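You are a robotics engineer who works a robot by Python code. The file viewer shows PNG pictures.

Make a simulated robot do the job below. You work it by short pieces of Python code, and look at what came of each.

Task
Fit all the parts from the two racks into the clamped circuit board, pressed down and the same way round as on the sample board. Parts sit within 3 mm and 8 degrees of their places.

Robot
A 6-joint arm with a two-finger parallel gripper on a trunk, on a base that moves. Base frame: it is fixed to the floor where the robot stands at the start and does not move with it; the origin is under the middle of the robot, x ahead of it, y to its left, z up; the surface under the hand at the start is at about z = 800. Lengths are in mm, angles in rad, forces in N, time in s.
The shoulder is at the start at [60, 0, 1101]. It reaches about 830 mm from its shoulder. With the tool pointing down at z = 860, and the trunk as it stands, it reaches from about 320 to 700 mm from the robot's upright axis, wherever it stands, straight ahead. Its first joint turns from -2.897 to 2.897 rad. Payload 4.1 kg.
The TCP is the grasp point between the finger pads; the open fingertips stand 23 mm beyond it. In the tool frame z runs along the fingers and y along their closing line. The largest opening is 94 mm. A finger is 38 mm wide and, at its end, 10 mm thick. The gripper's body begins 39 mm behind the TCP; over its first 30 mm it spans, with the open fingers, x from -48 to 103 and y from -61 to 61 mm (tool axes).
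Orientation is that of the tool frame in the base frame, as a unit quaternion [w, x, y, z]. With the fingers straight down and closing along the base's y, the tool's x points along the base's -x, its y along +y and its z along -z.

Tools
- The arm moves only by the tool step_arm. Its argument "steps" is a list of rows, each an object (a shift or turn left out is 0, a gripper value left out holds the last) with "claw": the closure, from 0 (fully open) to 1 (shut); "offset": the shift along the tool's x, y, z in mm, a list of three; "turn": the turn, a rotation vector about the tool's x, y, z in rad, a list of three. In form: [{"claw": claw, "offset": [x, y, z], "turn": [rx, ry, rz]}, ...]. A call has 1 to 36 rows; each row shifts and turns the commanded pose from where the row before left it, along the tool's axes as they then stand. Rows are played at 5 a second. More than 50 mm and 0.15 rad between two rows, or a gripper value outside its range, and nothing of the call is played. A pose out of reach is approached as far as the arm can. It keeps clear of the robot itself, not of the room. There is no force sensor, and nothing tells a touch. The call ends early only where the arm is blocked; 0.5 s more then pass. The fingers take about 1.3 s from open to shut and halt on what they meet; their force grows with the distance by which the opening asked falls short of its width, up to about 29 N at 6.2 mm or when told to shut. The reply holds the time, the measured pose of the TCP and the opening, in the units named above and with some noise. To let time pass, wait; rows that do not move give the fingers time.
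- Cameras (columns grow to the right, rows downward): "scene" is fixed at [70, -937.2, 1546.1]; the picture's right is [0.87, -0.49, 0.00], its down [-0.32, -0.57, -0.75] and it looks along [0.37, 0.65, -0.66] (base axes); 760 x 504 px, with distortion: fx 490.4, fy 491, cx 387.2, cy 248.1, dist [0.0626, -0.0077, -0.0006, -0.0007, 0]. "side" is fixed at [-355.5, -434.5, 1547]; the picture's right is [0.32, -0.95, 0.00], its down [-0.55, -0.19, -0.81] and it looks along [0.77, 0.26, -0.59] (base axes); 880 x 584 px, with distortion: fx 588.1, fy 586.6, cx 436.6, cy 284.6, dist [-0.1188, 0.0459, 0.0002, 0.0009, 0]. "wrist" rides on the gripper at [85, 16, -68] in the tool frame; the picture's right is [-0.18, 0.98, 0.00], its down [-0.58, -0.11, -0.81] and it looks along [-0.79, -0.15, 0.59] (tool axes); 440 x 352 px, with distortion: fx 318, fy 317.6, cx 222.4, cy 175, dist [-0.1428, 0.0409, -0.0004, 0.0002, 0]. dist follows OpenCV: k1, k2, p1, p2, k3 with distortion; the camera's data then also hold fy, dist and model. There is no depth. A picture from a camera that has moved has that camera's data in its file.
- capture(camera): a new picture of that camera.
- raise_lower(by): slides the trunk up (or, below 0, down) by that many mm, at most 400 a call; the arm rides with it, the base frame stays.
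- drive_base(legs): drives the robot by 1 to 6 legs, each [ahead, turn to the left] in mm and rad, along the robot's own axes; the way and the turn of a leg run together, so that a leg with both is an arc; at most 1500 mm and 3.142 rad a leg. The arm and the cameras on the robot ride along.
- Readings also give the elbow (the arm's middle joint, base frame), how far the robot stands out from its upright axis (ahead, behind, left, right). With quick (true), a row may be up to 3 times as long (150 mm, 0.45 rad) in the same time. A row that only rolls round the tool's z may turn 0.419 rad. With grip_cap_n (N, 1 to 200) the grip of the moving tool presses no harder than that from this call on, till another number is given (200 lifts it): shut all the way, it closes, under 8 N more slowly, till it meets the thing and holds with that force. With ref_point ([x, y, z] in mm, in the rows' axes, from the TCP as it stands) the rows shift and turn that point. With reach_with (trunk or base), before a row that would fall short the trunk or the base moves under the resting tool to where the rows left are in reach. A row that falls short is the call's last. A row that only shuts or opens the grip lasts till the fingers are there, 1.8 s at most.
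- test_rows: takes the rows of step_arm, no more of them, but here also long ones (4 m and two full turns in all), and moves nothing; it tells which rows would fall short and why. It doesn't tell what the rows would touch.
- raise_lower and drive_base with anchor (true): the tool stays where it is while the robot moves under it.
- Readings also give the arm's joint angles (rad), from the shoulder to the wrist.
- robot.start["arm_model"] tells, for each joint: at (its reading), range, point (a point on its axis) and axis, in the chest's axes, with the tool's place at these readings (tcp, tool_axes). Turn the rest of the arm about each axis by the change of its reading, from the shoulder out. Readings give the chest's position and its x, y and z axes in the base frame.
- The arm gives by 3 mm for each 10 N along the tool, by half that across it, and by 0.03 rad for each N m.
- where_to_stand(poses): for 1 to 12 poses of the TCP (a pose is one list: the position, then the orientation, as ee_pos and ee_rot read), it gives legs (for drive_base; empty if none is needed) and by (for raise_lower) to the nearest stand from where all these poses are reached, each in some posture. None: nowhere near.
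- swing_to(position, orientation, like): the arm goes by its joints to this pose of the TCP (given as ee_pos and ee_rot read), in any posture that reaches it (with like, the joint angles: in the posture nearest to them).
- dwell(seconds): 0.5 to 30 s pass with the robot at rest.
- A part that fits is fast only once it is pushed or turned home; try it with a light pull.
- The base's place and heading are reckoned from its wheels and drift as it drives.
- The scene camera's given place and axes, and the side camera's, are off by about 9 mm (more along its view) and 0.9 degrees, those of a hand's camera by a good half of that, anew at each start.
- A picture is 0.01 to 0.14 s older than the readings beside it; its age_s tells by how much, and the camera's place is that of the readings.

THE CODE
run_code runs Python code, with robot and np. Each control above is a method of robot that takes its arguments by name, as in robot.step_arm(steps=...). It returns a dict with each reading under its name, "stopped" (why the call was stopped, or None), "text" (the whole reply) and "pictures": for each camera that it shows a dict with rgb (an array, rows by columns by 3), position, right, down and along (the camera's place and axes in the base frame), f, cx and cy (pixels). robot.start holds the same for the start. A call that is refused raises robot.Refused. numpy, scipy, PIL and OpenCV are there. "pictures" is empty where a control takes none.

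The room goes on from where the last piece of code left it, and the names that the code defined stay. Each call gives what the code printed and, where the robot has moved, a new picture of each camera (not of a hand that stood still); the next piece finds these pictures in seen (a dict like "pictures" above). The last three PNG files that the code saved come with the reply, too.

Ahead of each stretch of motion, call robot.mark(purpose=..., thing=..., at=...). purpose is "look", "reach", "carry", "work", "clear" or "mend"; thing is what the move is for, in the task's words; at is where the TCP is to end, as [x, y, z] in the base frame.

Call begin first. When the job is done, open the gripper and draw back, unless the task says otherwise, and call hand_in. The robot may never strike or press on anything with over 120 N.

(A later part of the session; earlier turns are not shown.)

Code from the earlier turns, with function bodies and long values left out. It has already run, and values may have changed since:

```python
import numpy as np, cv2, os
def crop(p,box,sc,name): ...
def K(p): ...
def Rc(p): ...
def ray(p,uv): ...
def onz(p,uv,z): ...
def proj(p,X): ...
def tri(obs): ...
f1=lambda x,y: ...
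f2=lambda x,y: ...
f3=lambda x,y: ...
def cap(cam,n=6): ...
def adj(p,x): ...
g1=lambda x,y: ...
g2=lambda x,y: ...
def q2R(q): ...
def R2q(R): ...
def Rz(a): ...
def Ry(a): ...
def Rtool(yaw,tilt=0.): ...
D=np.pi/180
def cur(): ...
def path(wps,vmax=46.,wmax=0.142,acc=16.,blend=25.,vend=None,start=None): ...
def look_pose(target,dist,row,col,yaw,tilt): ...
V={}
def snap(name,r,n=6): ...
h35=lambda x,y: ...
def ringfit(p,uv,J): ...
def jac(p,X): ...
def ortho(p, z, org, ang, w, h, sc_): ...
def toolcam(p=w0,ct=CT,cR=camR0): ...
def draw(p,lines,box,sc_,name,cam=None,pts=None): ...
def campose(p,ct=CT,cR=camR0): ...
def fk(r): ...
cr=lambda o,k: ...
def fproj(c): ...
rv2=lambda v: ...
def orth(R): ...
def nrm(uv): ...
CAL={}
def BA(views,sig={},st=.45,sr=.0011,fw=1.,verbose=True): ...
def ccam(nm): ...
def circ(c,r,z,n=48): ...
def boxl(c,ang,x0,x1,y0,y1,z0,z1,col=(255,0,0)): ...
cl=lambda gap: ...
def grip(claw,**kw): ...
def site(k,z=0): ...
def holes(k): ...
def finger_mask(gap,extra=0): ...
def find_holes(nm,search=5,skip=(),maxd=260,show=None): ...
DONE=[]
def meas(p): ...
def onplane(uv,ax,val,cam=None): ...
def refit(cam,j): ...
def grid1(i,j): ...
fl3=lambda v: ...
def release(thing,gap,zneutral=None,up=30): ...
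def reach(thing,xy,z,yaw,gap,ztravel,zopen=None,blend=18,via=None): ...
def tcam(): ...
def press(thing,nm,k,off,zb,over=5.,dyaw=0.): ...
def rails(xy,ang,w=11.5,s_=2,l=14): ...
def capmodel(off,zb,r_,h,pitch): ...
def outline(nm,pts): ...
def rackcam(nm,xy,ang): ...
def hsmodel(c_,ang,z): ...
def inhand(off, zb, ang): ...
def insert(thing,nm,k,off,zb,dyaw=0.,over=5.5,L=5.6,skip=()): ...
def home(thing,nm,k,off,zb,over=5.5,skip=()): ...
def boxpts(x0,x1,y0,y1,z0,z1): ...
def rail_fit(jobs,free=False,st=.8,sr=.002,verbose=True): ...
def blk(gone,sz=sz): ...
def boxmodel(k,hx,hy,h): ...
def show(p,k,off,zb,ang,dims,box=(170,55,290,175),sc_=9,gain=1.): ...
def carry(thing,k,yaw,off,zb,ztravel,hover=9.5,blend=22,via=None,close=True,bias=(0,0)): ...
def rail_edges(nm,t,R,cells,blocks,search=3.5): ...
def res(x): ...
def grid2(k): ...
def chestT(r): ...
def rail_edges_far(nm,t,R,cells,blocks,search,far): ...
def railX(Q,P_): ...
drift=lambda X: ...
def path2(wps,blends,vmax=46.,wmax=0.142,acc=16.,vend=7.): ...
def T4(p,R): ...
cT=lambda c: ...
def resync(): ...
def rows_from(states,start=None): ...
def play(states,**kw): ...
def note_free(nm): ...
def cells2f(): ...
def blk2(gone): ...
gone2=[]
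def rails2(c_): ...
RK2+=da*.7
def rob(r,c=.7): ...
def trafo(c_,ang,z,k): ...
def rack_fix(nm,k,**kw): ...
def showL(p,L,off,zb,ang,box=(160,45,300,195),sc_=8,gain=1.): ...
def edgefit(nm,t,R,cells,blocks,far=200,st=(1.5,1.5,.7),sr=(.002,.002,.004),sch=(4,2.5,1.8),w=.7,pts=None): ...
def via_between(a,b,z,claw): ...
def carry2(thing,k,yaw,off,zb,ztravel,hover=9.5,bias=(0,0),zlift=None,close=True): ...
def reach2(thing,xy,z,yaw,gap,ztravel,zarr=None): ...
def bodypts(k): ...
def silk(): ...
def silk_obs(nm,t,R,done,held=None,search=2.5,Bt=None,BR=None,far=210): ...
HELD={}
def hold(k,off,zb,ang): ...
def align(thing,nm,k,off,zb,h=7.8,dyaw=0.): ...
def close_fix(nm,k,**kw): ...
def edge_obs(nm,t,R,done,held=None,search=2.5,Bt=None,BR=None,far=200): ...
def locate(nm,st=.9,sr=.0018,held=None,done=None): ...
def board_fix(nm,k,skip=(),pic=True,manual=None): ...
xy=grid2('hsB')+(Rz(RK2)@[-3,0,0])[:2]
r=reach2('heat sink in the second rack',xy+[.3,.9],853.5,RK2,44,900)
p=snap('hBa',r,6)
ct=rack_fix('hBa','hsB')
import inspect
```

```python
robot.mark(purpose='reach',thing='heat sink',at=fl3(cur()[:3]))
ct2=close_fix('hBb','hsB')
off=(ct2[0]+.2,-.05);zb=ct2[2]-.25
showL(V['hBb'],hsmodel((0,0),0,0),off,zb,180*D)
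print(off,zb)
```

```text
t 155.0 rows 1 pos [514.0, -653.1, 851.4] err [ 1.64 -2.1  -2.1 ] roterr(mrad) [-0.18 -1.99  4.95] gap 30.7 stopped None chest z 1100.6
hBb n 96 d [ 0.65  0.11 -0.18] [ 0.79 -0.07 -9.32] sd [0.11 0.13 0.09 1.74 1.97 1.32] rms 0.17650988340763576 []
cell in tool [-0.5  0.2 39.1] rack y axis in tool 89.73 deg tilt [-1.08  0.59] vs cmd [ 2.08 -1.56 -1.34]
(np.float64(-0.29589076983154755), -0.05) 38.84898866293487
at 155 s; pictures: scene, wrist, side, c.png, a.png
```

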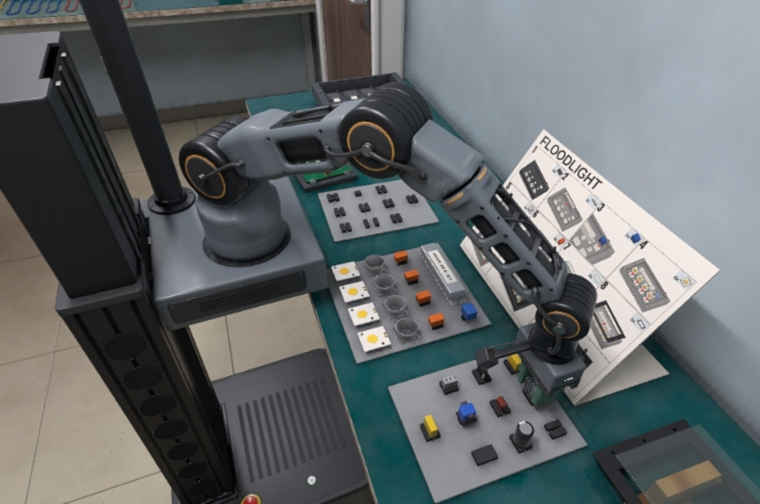

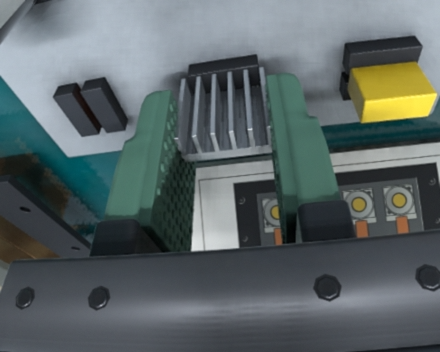

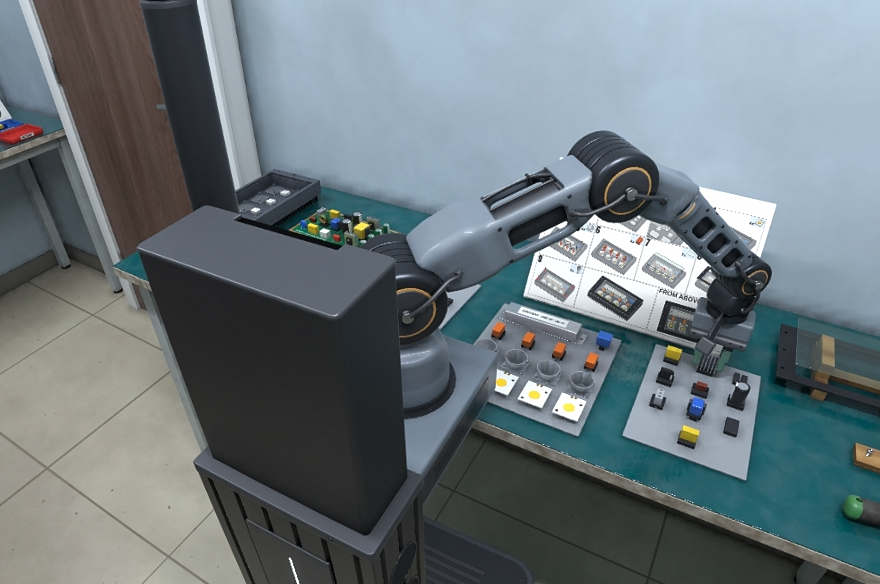

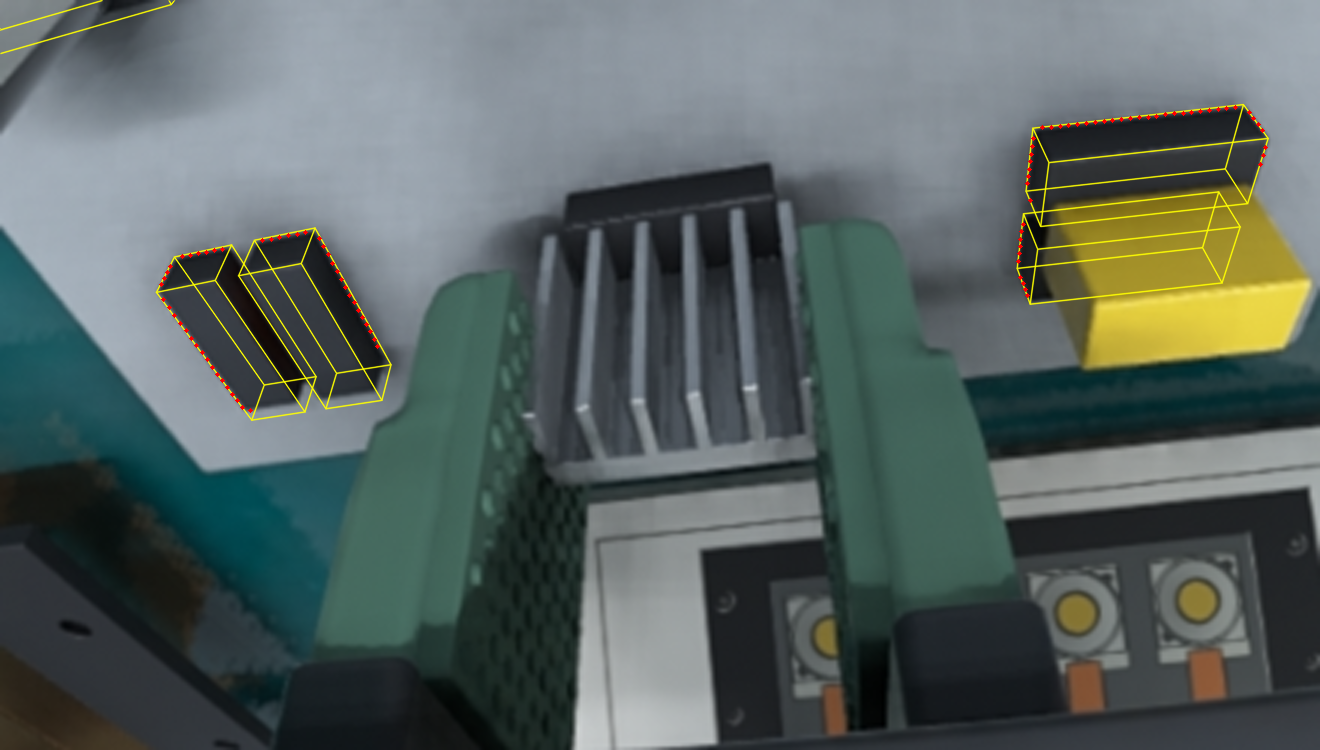

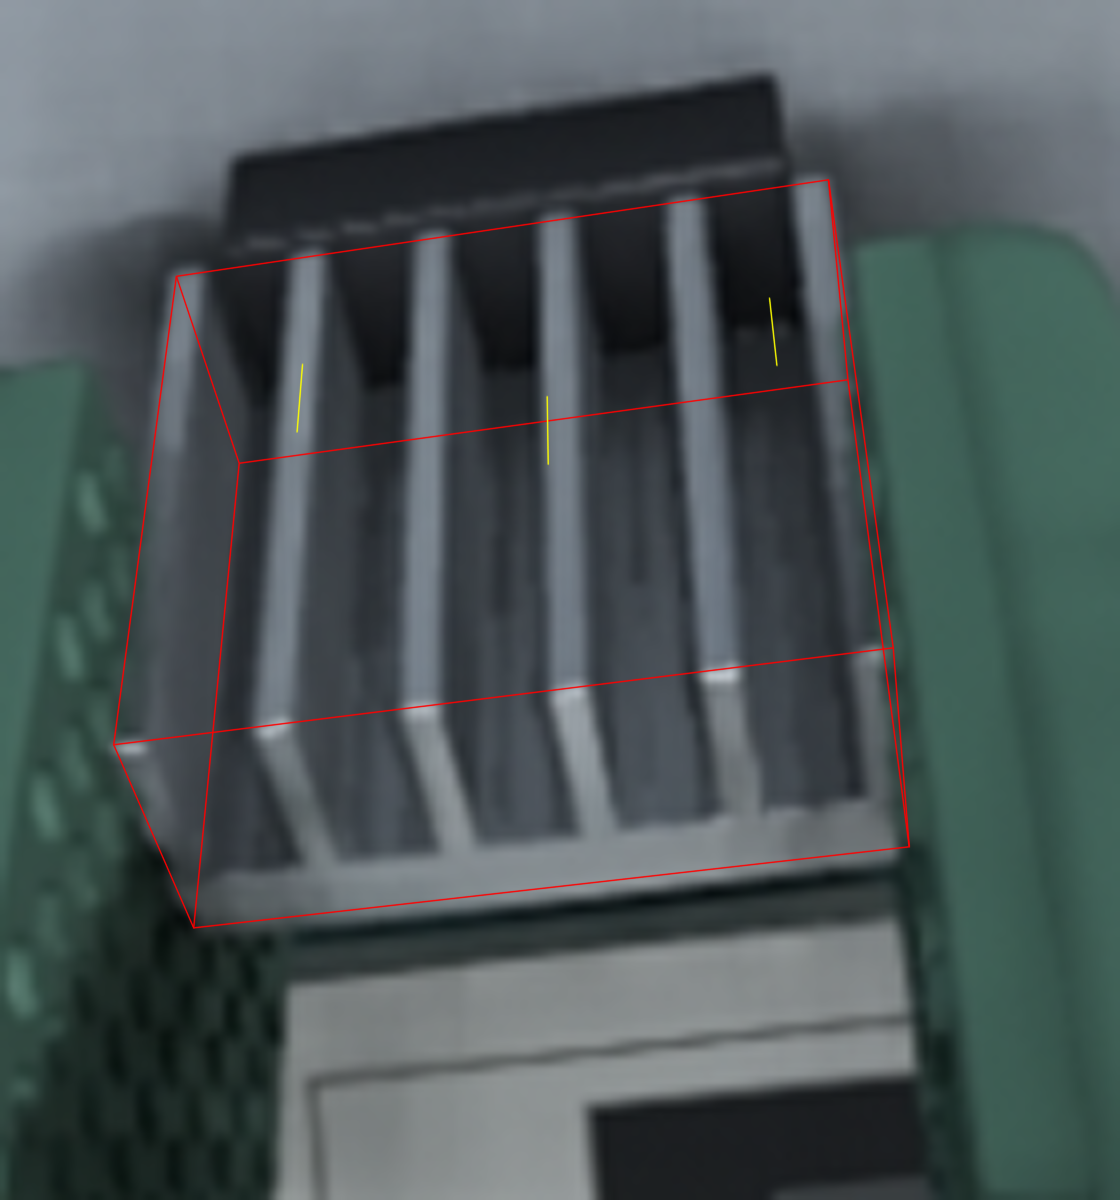

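```python
r=carry2('heat sink','hsB',CAL['Ba']+180*D,off,zb,915,hover=20,close=False,bias=(.4,.2))
p=snap('hBc',r,5);note_free('hBc');hold('hsB',off,zb,180*D)
sv=board_fix('hBc','hsB');print('offset',sv[:2]-off,'height',sv[2]-zb)
showL(p,hsmodel((0,0),0,0),off,zb,180*D)
```

```text
t 161.3 rows 29 pos [540.0, 167.6, 882.4] err [-1.83 -1.94 -0.82] roterr(mrad) [2.07 1.93 4.14] gap 30.7 stopped None chest z 1100.6
hBc holes 10 of 10 shift px [0.   1.45] ['blueT1', 'blueT3', 'bridge0', 'bridge1', 'fuse0', 'hsB0', 'hsB1', 'hsB2', 'yF0', 'yN1']
hBc located [540.2  168.65 884.02] d [ 0.73 -0.29 -0.17] [-1.06  0.94 -0.03] holes rms 0.05 lines n 125 rms 0.16 sd [0.07 0.04 0.07] vs cmd [-1.63 -0.89  0.8 ]
site in tool [ 1.04 -0.77 59.64] board y axis angle in tool -89.81 deg tilt mrad [-2.48 -1.2 ]
offset [ 1.34 -0.72] height 20.793539465324137
at 161 s; pictures: scene, wrist, side, c.png, a.png
```

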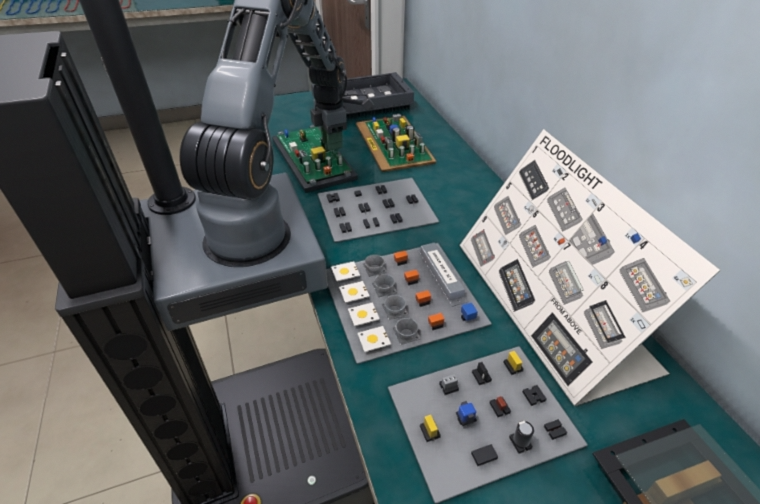

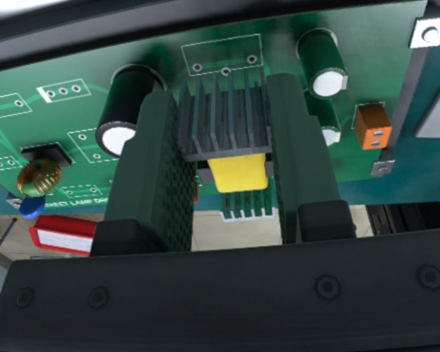

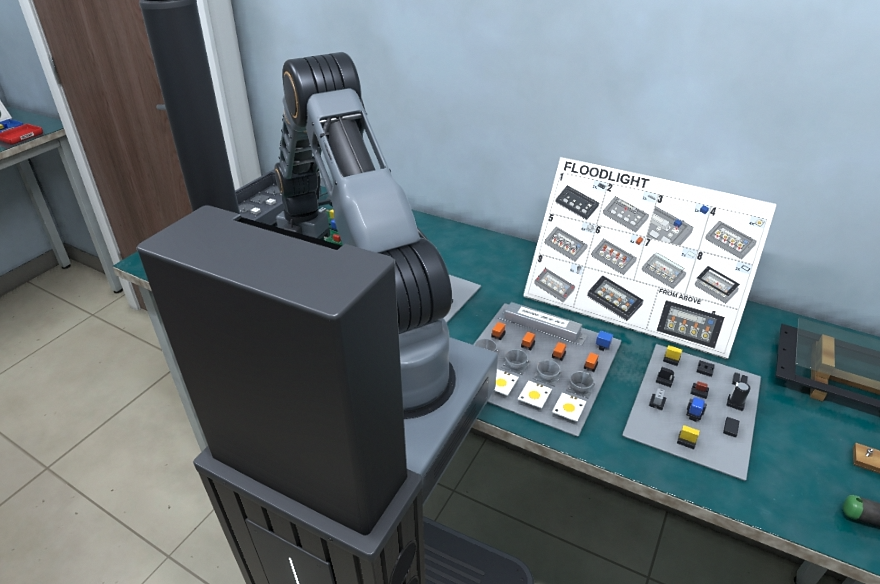

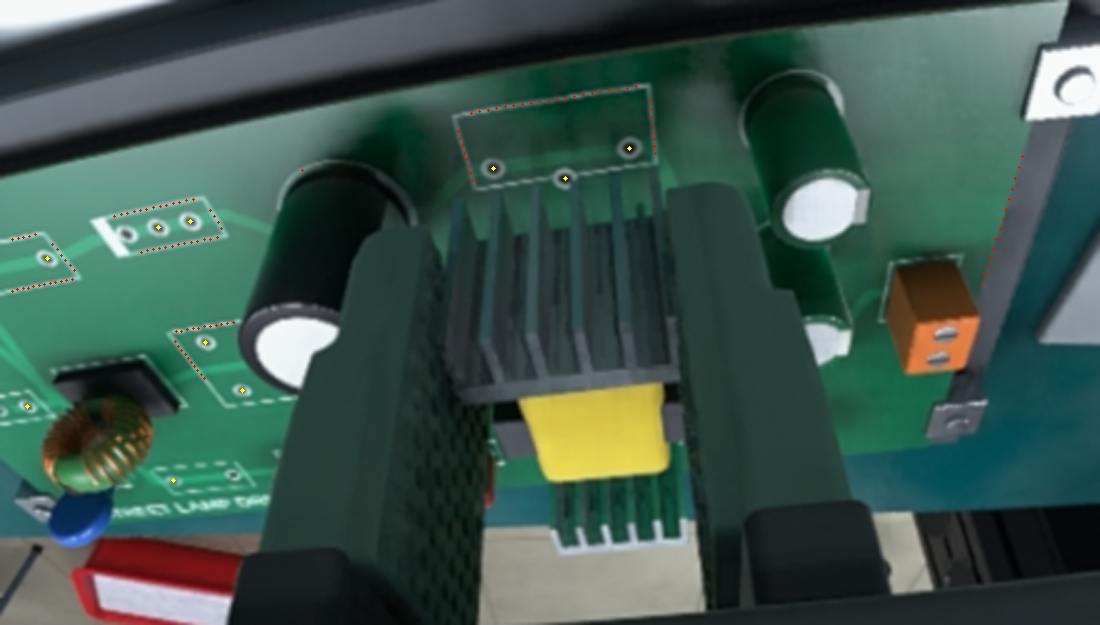

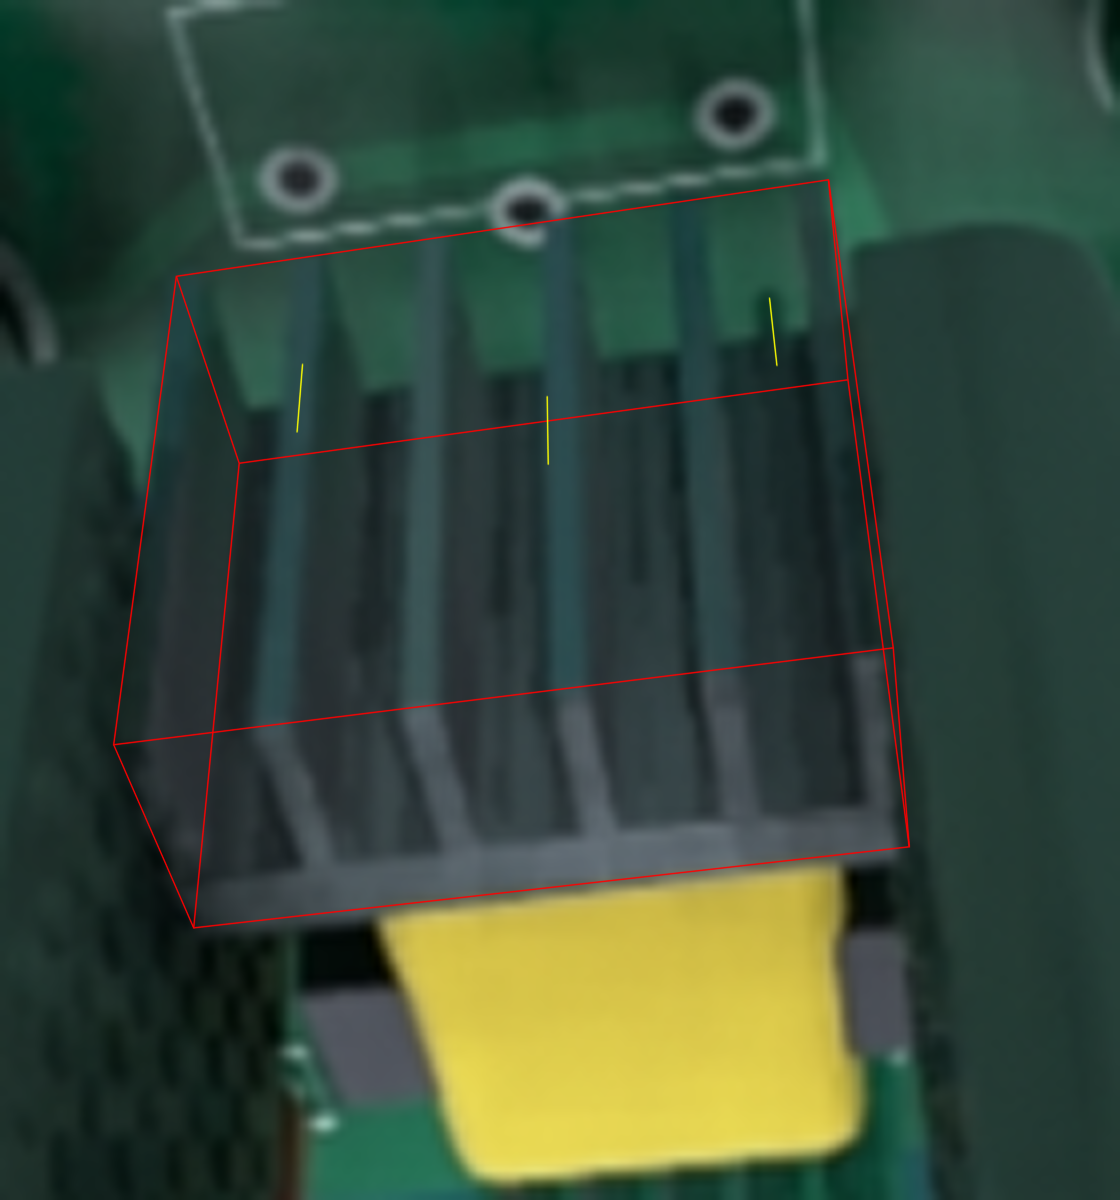

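```python
nm=align('heat sink','hBc','hsB',off,zb)
showL(V[nm],hsmodel((0,0),0,0),off,zb,180*D,box=(180,50,280,110),sc_=12,gain=1.4)
```

```text
align [  1.33   0.65 -20.8 ]
t 161.9 rows 1 pos [541.6, 169.1, 871.5] err [-1.56 -1.1   1.28] roterr(mrad) [0.15 4.   4.14] gap 30.7 stopped None chest z 1100.6
hBch holes 7 of 7 shift px [-0.85  2.06] ['blueT1', 'blueT3', 'bridge0', 'bridge1', 'yF0', 'yN0', 'yN1']
hBch located [541.75 169.46 871.23] d [ 0.5  -0.56 -0.69] [-2.75  0.46 -0.71] holes rms 0.07 lines n 117 rms 0.14 sd [0.06 0.08 0.08] vs cmd [-1.42 -0.74  1.  ]
site in tool [-0.43 -0.03 46.86] board y axis angle in tool -89.83 deg tilt mrad [-3.6  2.1]
offset [-0.13  0.02] height 8.008420306313212
at 162 s; pictures: scene, wrist, side, a.png
```

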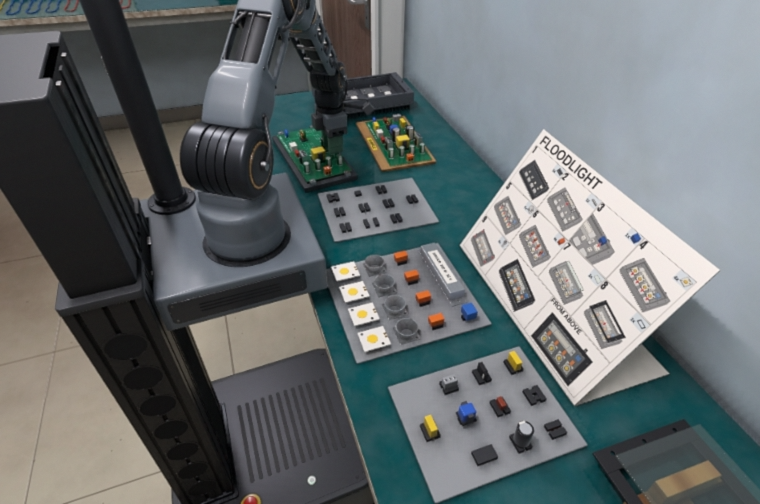

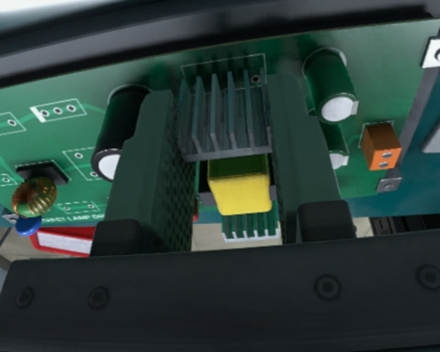

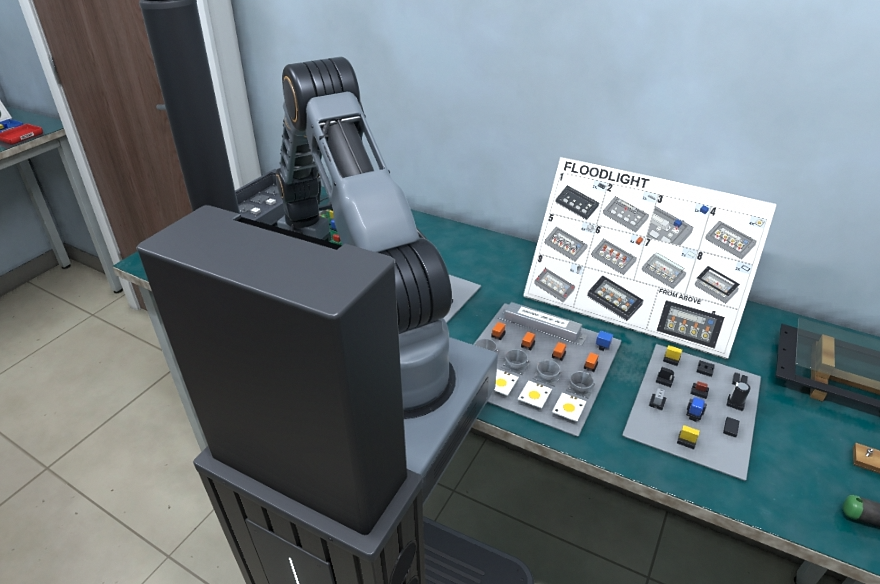

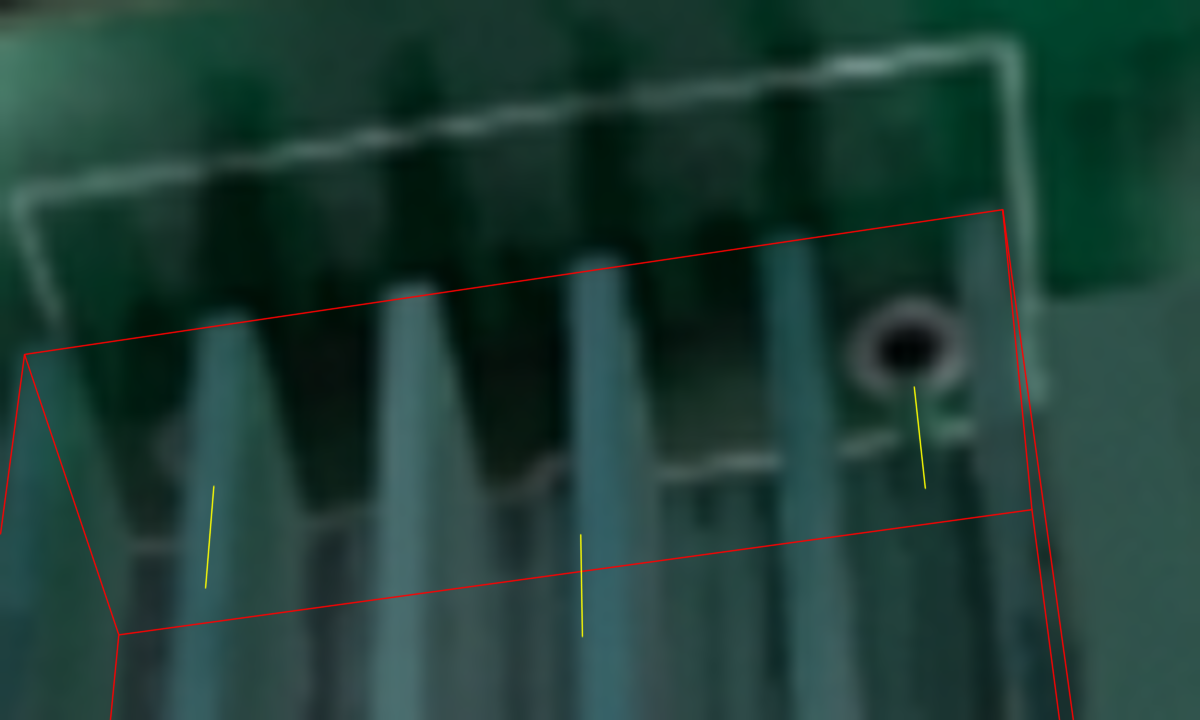

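```python
note_free(nm)
p,sv=insert('heat sink',nm,'hsB',off,zb,over=6)
showL(p,hsmodel((0,0),0,0),off,zb,180*D,box=(160,45,300,195),sc_=7,gain=1.4)
```

```text
correction [-0.17 -0.03 -8.01]
t 162.8 rows 3 pos [540.9, 170.4, 864.2] err [-2.1   0.23 -0.42] roterr(mrad) [2.07 1.93 4.14] gap 30.7 stopped None chest z 1100.6
hBch1 holes 5 of 5 shift px [-0.48  1.02] ['blueT3', 'bridge0', 'bridge1', 'yF0', 'yN1']
hBch1 located [541.45 169.64 864.67] d [ 0.45 -0.59  0.2 ] [-2.5  -0.74 -0.56] holes rms 0.07 lines n 107 rms 0.16 sd [0.06 0.11 0.08] vs cmd [-1.54 -0.53  0.06]
site in tool [-0.24  0.21 40.3 ] board y axis angle in tool -89.83 deg tilt mrad [-1.27  0.69]
height over seat 1.45 offset [0.06 0.26]
t 163.4 rows 2 pos [540.6, 169.8, 862.5] err [-2.4  -0.37  6.28] roterr(mrad) [ 2.   -0.07  2.14] gap 30.7 stopped None chest z 1100.9
hBch2 holes 3 of 3 shift px [-0.41  1.64] ['blueT3', 'bridge0', 'bridge1']
hBch2 located [541.33 169.29 863.11] d [ 0.74 -0.77  0.03] [-1.06  0.74 -1.32] holes rms 0.04 lines n 86 rms 0.12 sd [0.09 0.13 0.08] vs cmd [-1.66 -0.88  6.89]
site in tool [-0.16 -0.09 38.73] board y axis angle in tool -89.87 deg tilt mrad [-0.88 -0.85]
height over seat -0.11 offset [ 0.13 -0.04]
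at 163 s; pictures: scene, wrist, side, c.png, a.png
```

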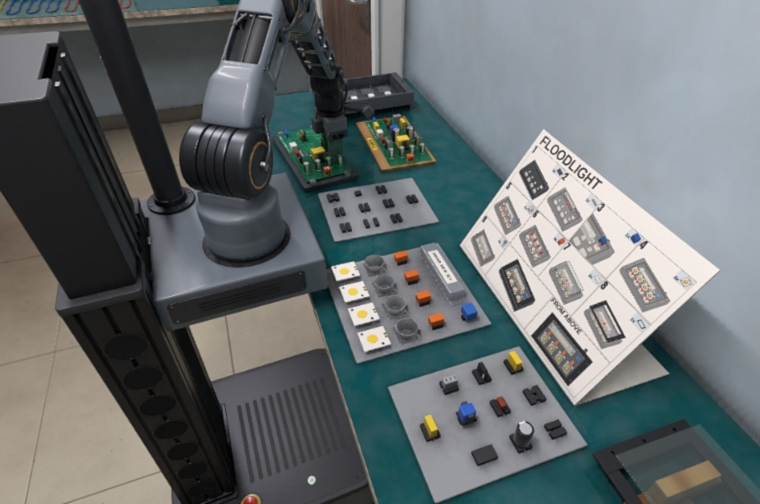

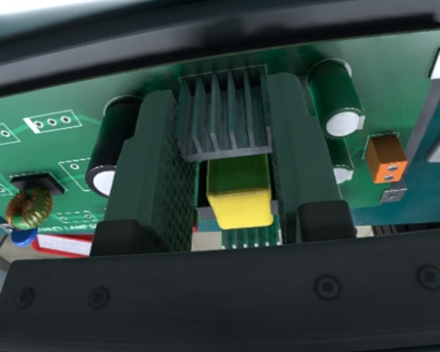

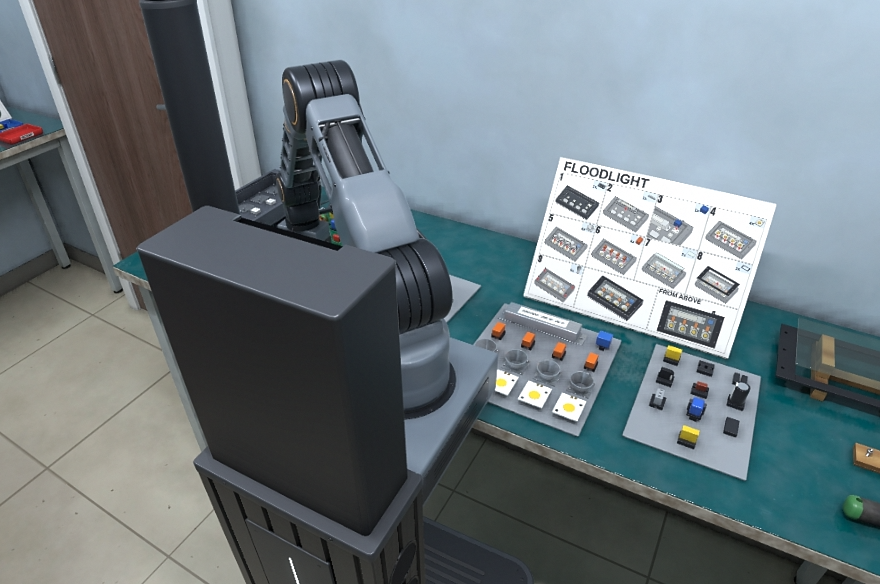

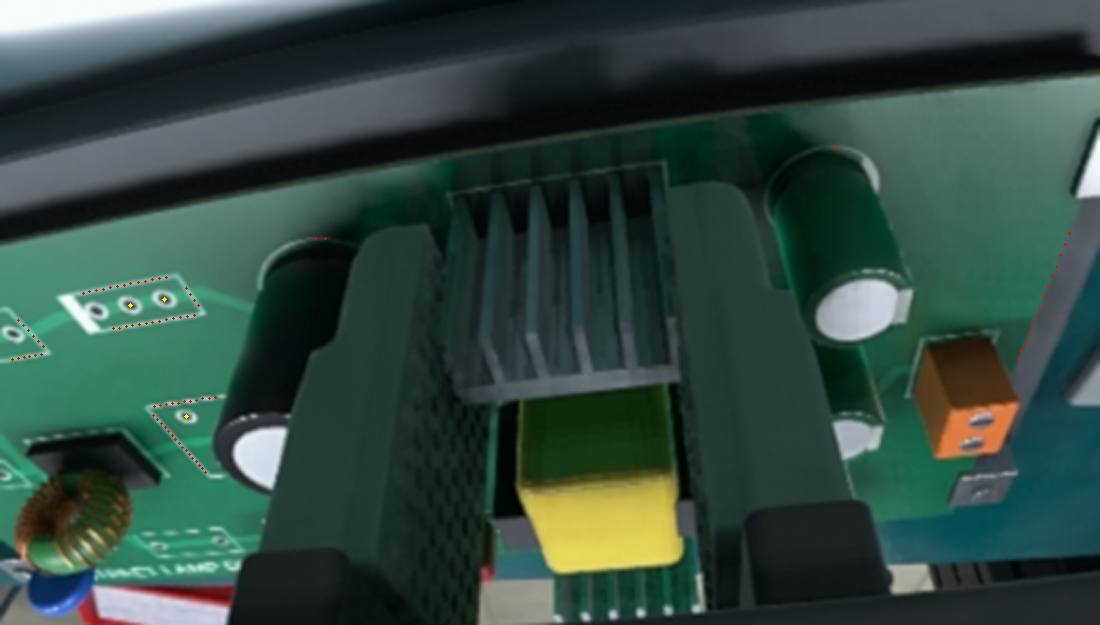

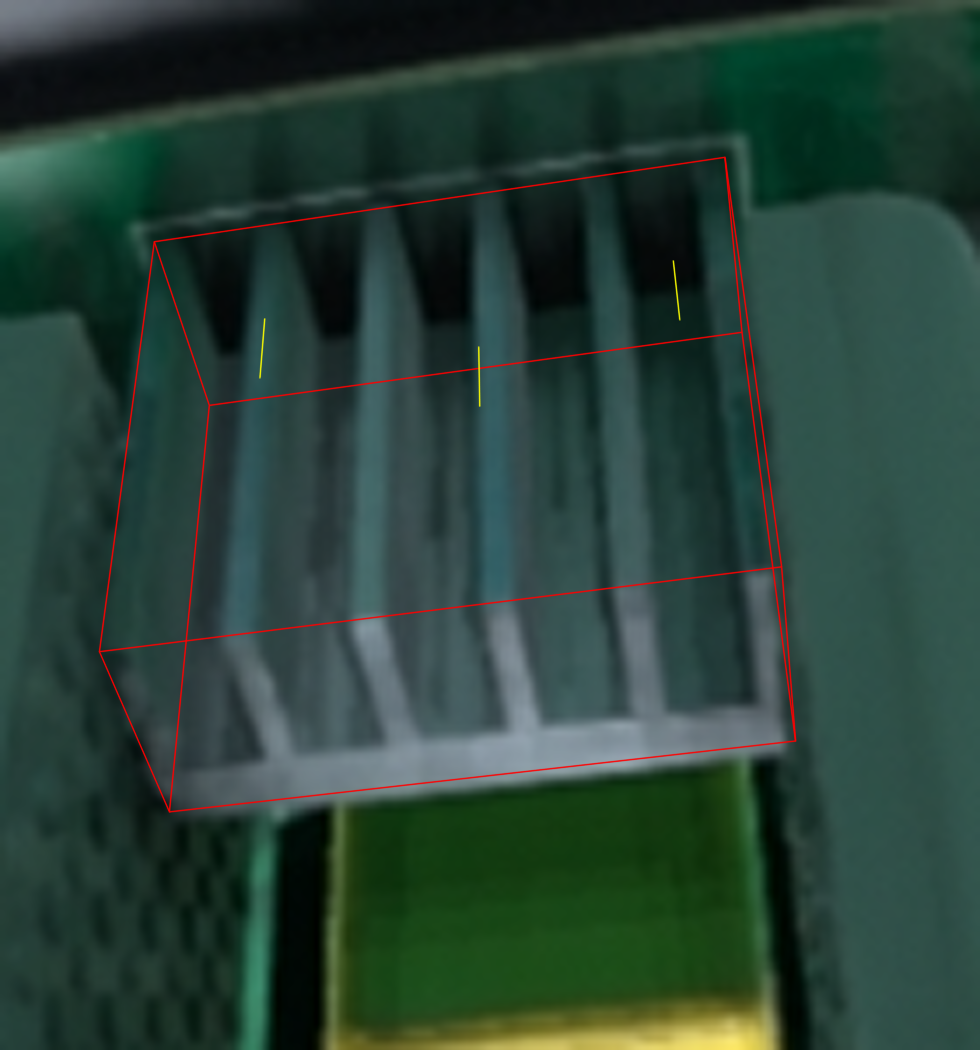

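```python
for n_ in ['yTa','oa','hBa']: print(n_,CAL['pose'][n_][0]-V[n_]['cmd'][:3])
release('heat sink',35.5,CAL['neutral']-.3);DONE.append('hsB');gone2.append('hsB');HELD.clear();resync()
r=reach2('big black capacitor',grid2('bkB')+[.0,1.0],854,RK2+90*D,37,902)
p=snap('kBa',r,5);note_free('kBa');ct=rack_fix('kBa','bkB')
q=dict(p);draw(q,capmodel(ct[:2],ct[2],12.5,36,10),(160,45,300,195),8,'a.png',cam=tcam())
```

```text
yTa [ 0.48 -1.12 -0.67]
oa [-0.52 -1.14 -1.14]
hBa [ 2.28 -1.52 -1.45]
t 164.3 rows 2 pos [541.9, 169.1, 862.0] err [-1.1  -1.07  0.08] roterr(mrad) [ 2.   -0.07  4.14] gap 35.6 stopped None chest z 1100.2
resync [-0.62 -0.26  0.33] [0.92 0.46 1.51] shift now [-0.9  -0.16  0.47] rms 0.9462239915857995
t 169.9 rows 26 pos [443.5, -701.6, 853.8] err [ 0.65 -0.35 -0.2 ] roterr(mrad) [-0.26 -2.82  5.52] gap 36.9 stopped None chest z 1100.3
kBa n 88 d [ 1.1  -0.49  1.06] [-2.78 -0.49 -2.4 ] sd [0.18 0.14 0.21 1.67 1.7  1.29] rms 0.26325947133225364 []
cell in tool [-0.53  1.64 42.24] rack y axis in tool 0.13 deg tilt [ 2.05 -2.53] vs cmd [ 1.43 -1.7   1.31]
at 170 s; pictures: scene, wrist, side, c.png, a.png
```

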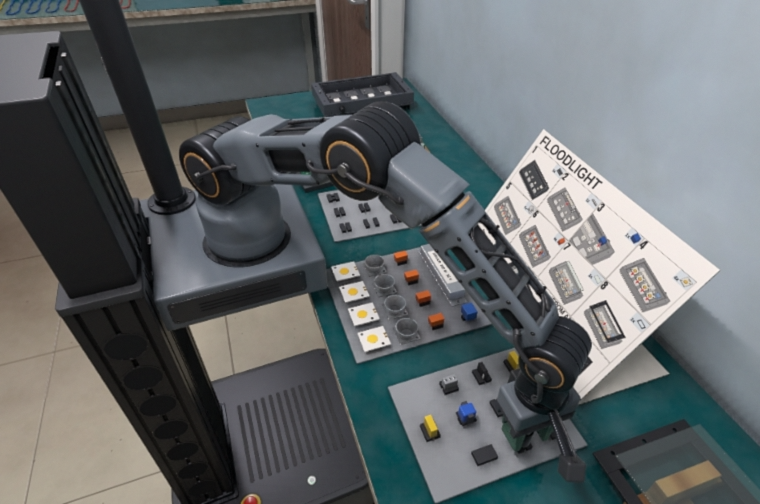

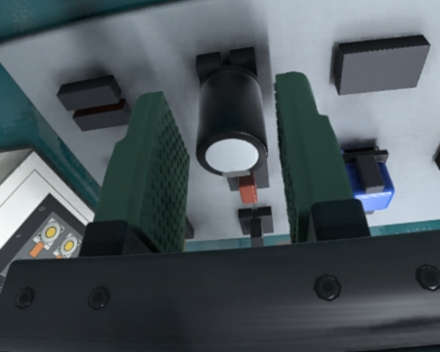

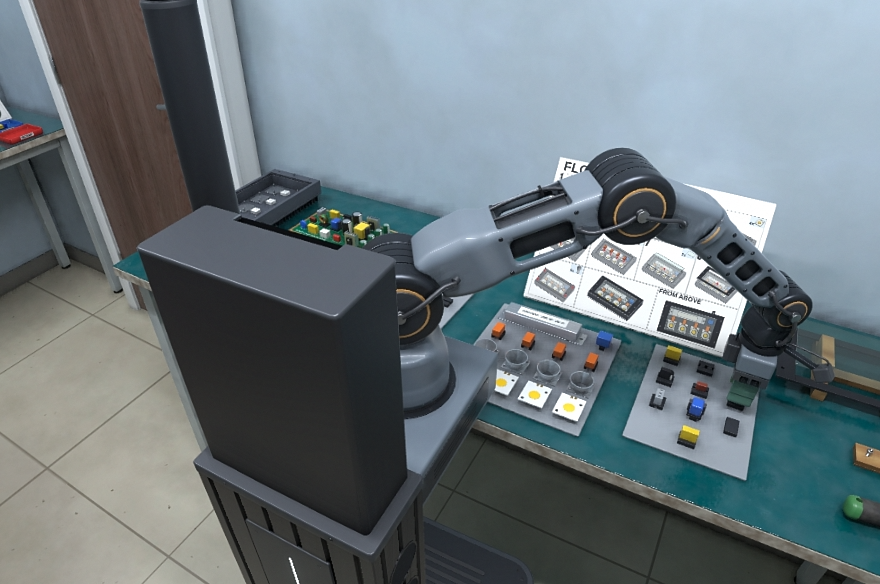

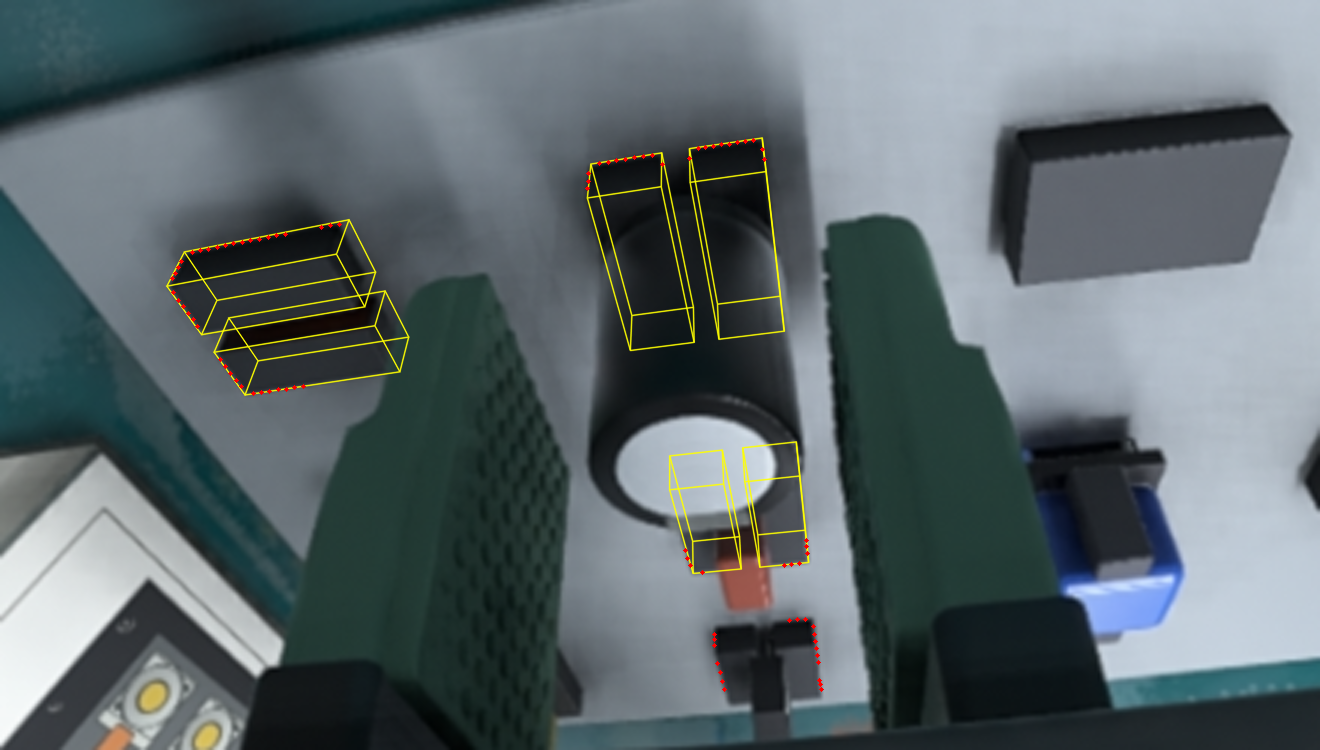

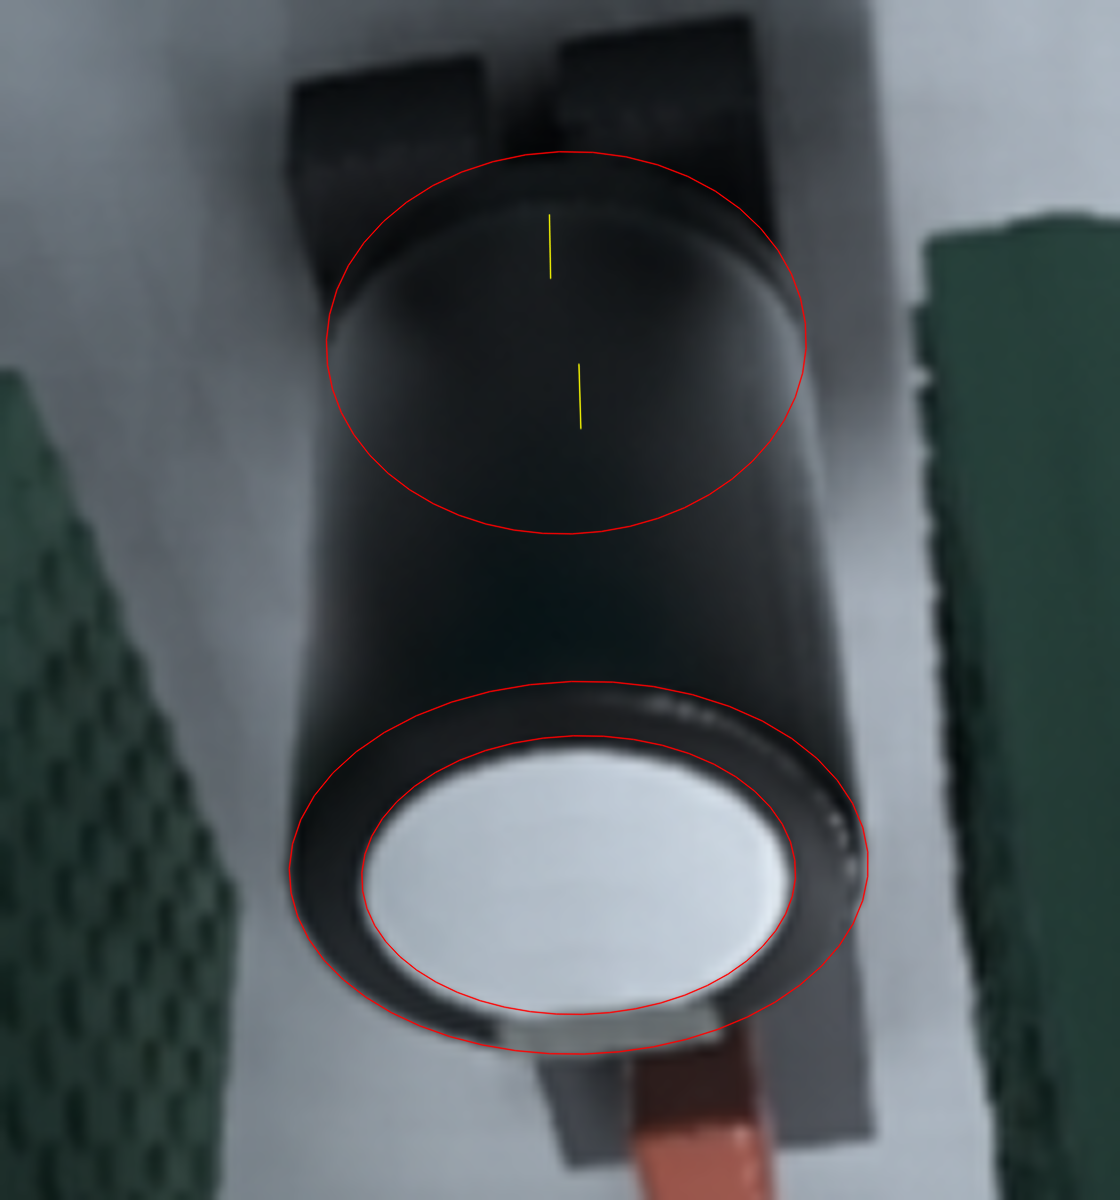

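```python
def centre_close(thing,nm,k,ct,want,**kw):
    c=cur();d=Rtool(c[3])@(np.array(ct)-np.array(want));c[:3]+=d
    robot.mark(purpose='reach',thing=thing,at=fl3(c[:3]))
    e=c.copy();e[5]=1.
    r=play([c,e]);p=snap(nm,r,5);return rack_fix(nm,k,**kw)
ct2=centre_close('big black capacitor','kBb','bkB',ct,(ct[0],0,39.8))
off=(ct2[0]+.0,-.1);zb=ct2[2]-.25
draw(dict(V['kBb']),capmodel(off,zb,12.5,36,10),(160,45,300,195),8,'a.png',cam=tcam());print(off,zb)
```

```text
t 170.8 rows 2 pos [442.0, -701.8, 852.2] err [ 0.76 -0.85  0.64] roterr(mrad) [ 1.03 -4.36  5.52] gap 23.7 stopped None chest z 1100.3
kBb n 81 d [ 0.62 -0.58  1.17] [-0.84  1.34 -3.49] sd [0.18 0.17 0.24 1.94 1.75 1.51] rms 0.26987768945822754 []
cell in tool [-0.57  0.34 40.51] rack y axis in tool 0.13 deg tilt [ 0.15 -1.89] vs cmd [ 1.77 -1.9   2.01]
(np.float64(-0.5743120124296527), -0.1) 40.25595207678622
at 171 s; pictures: scene, wrist, side, c.png, a.png
```

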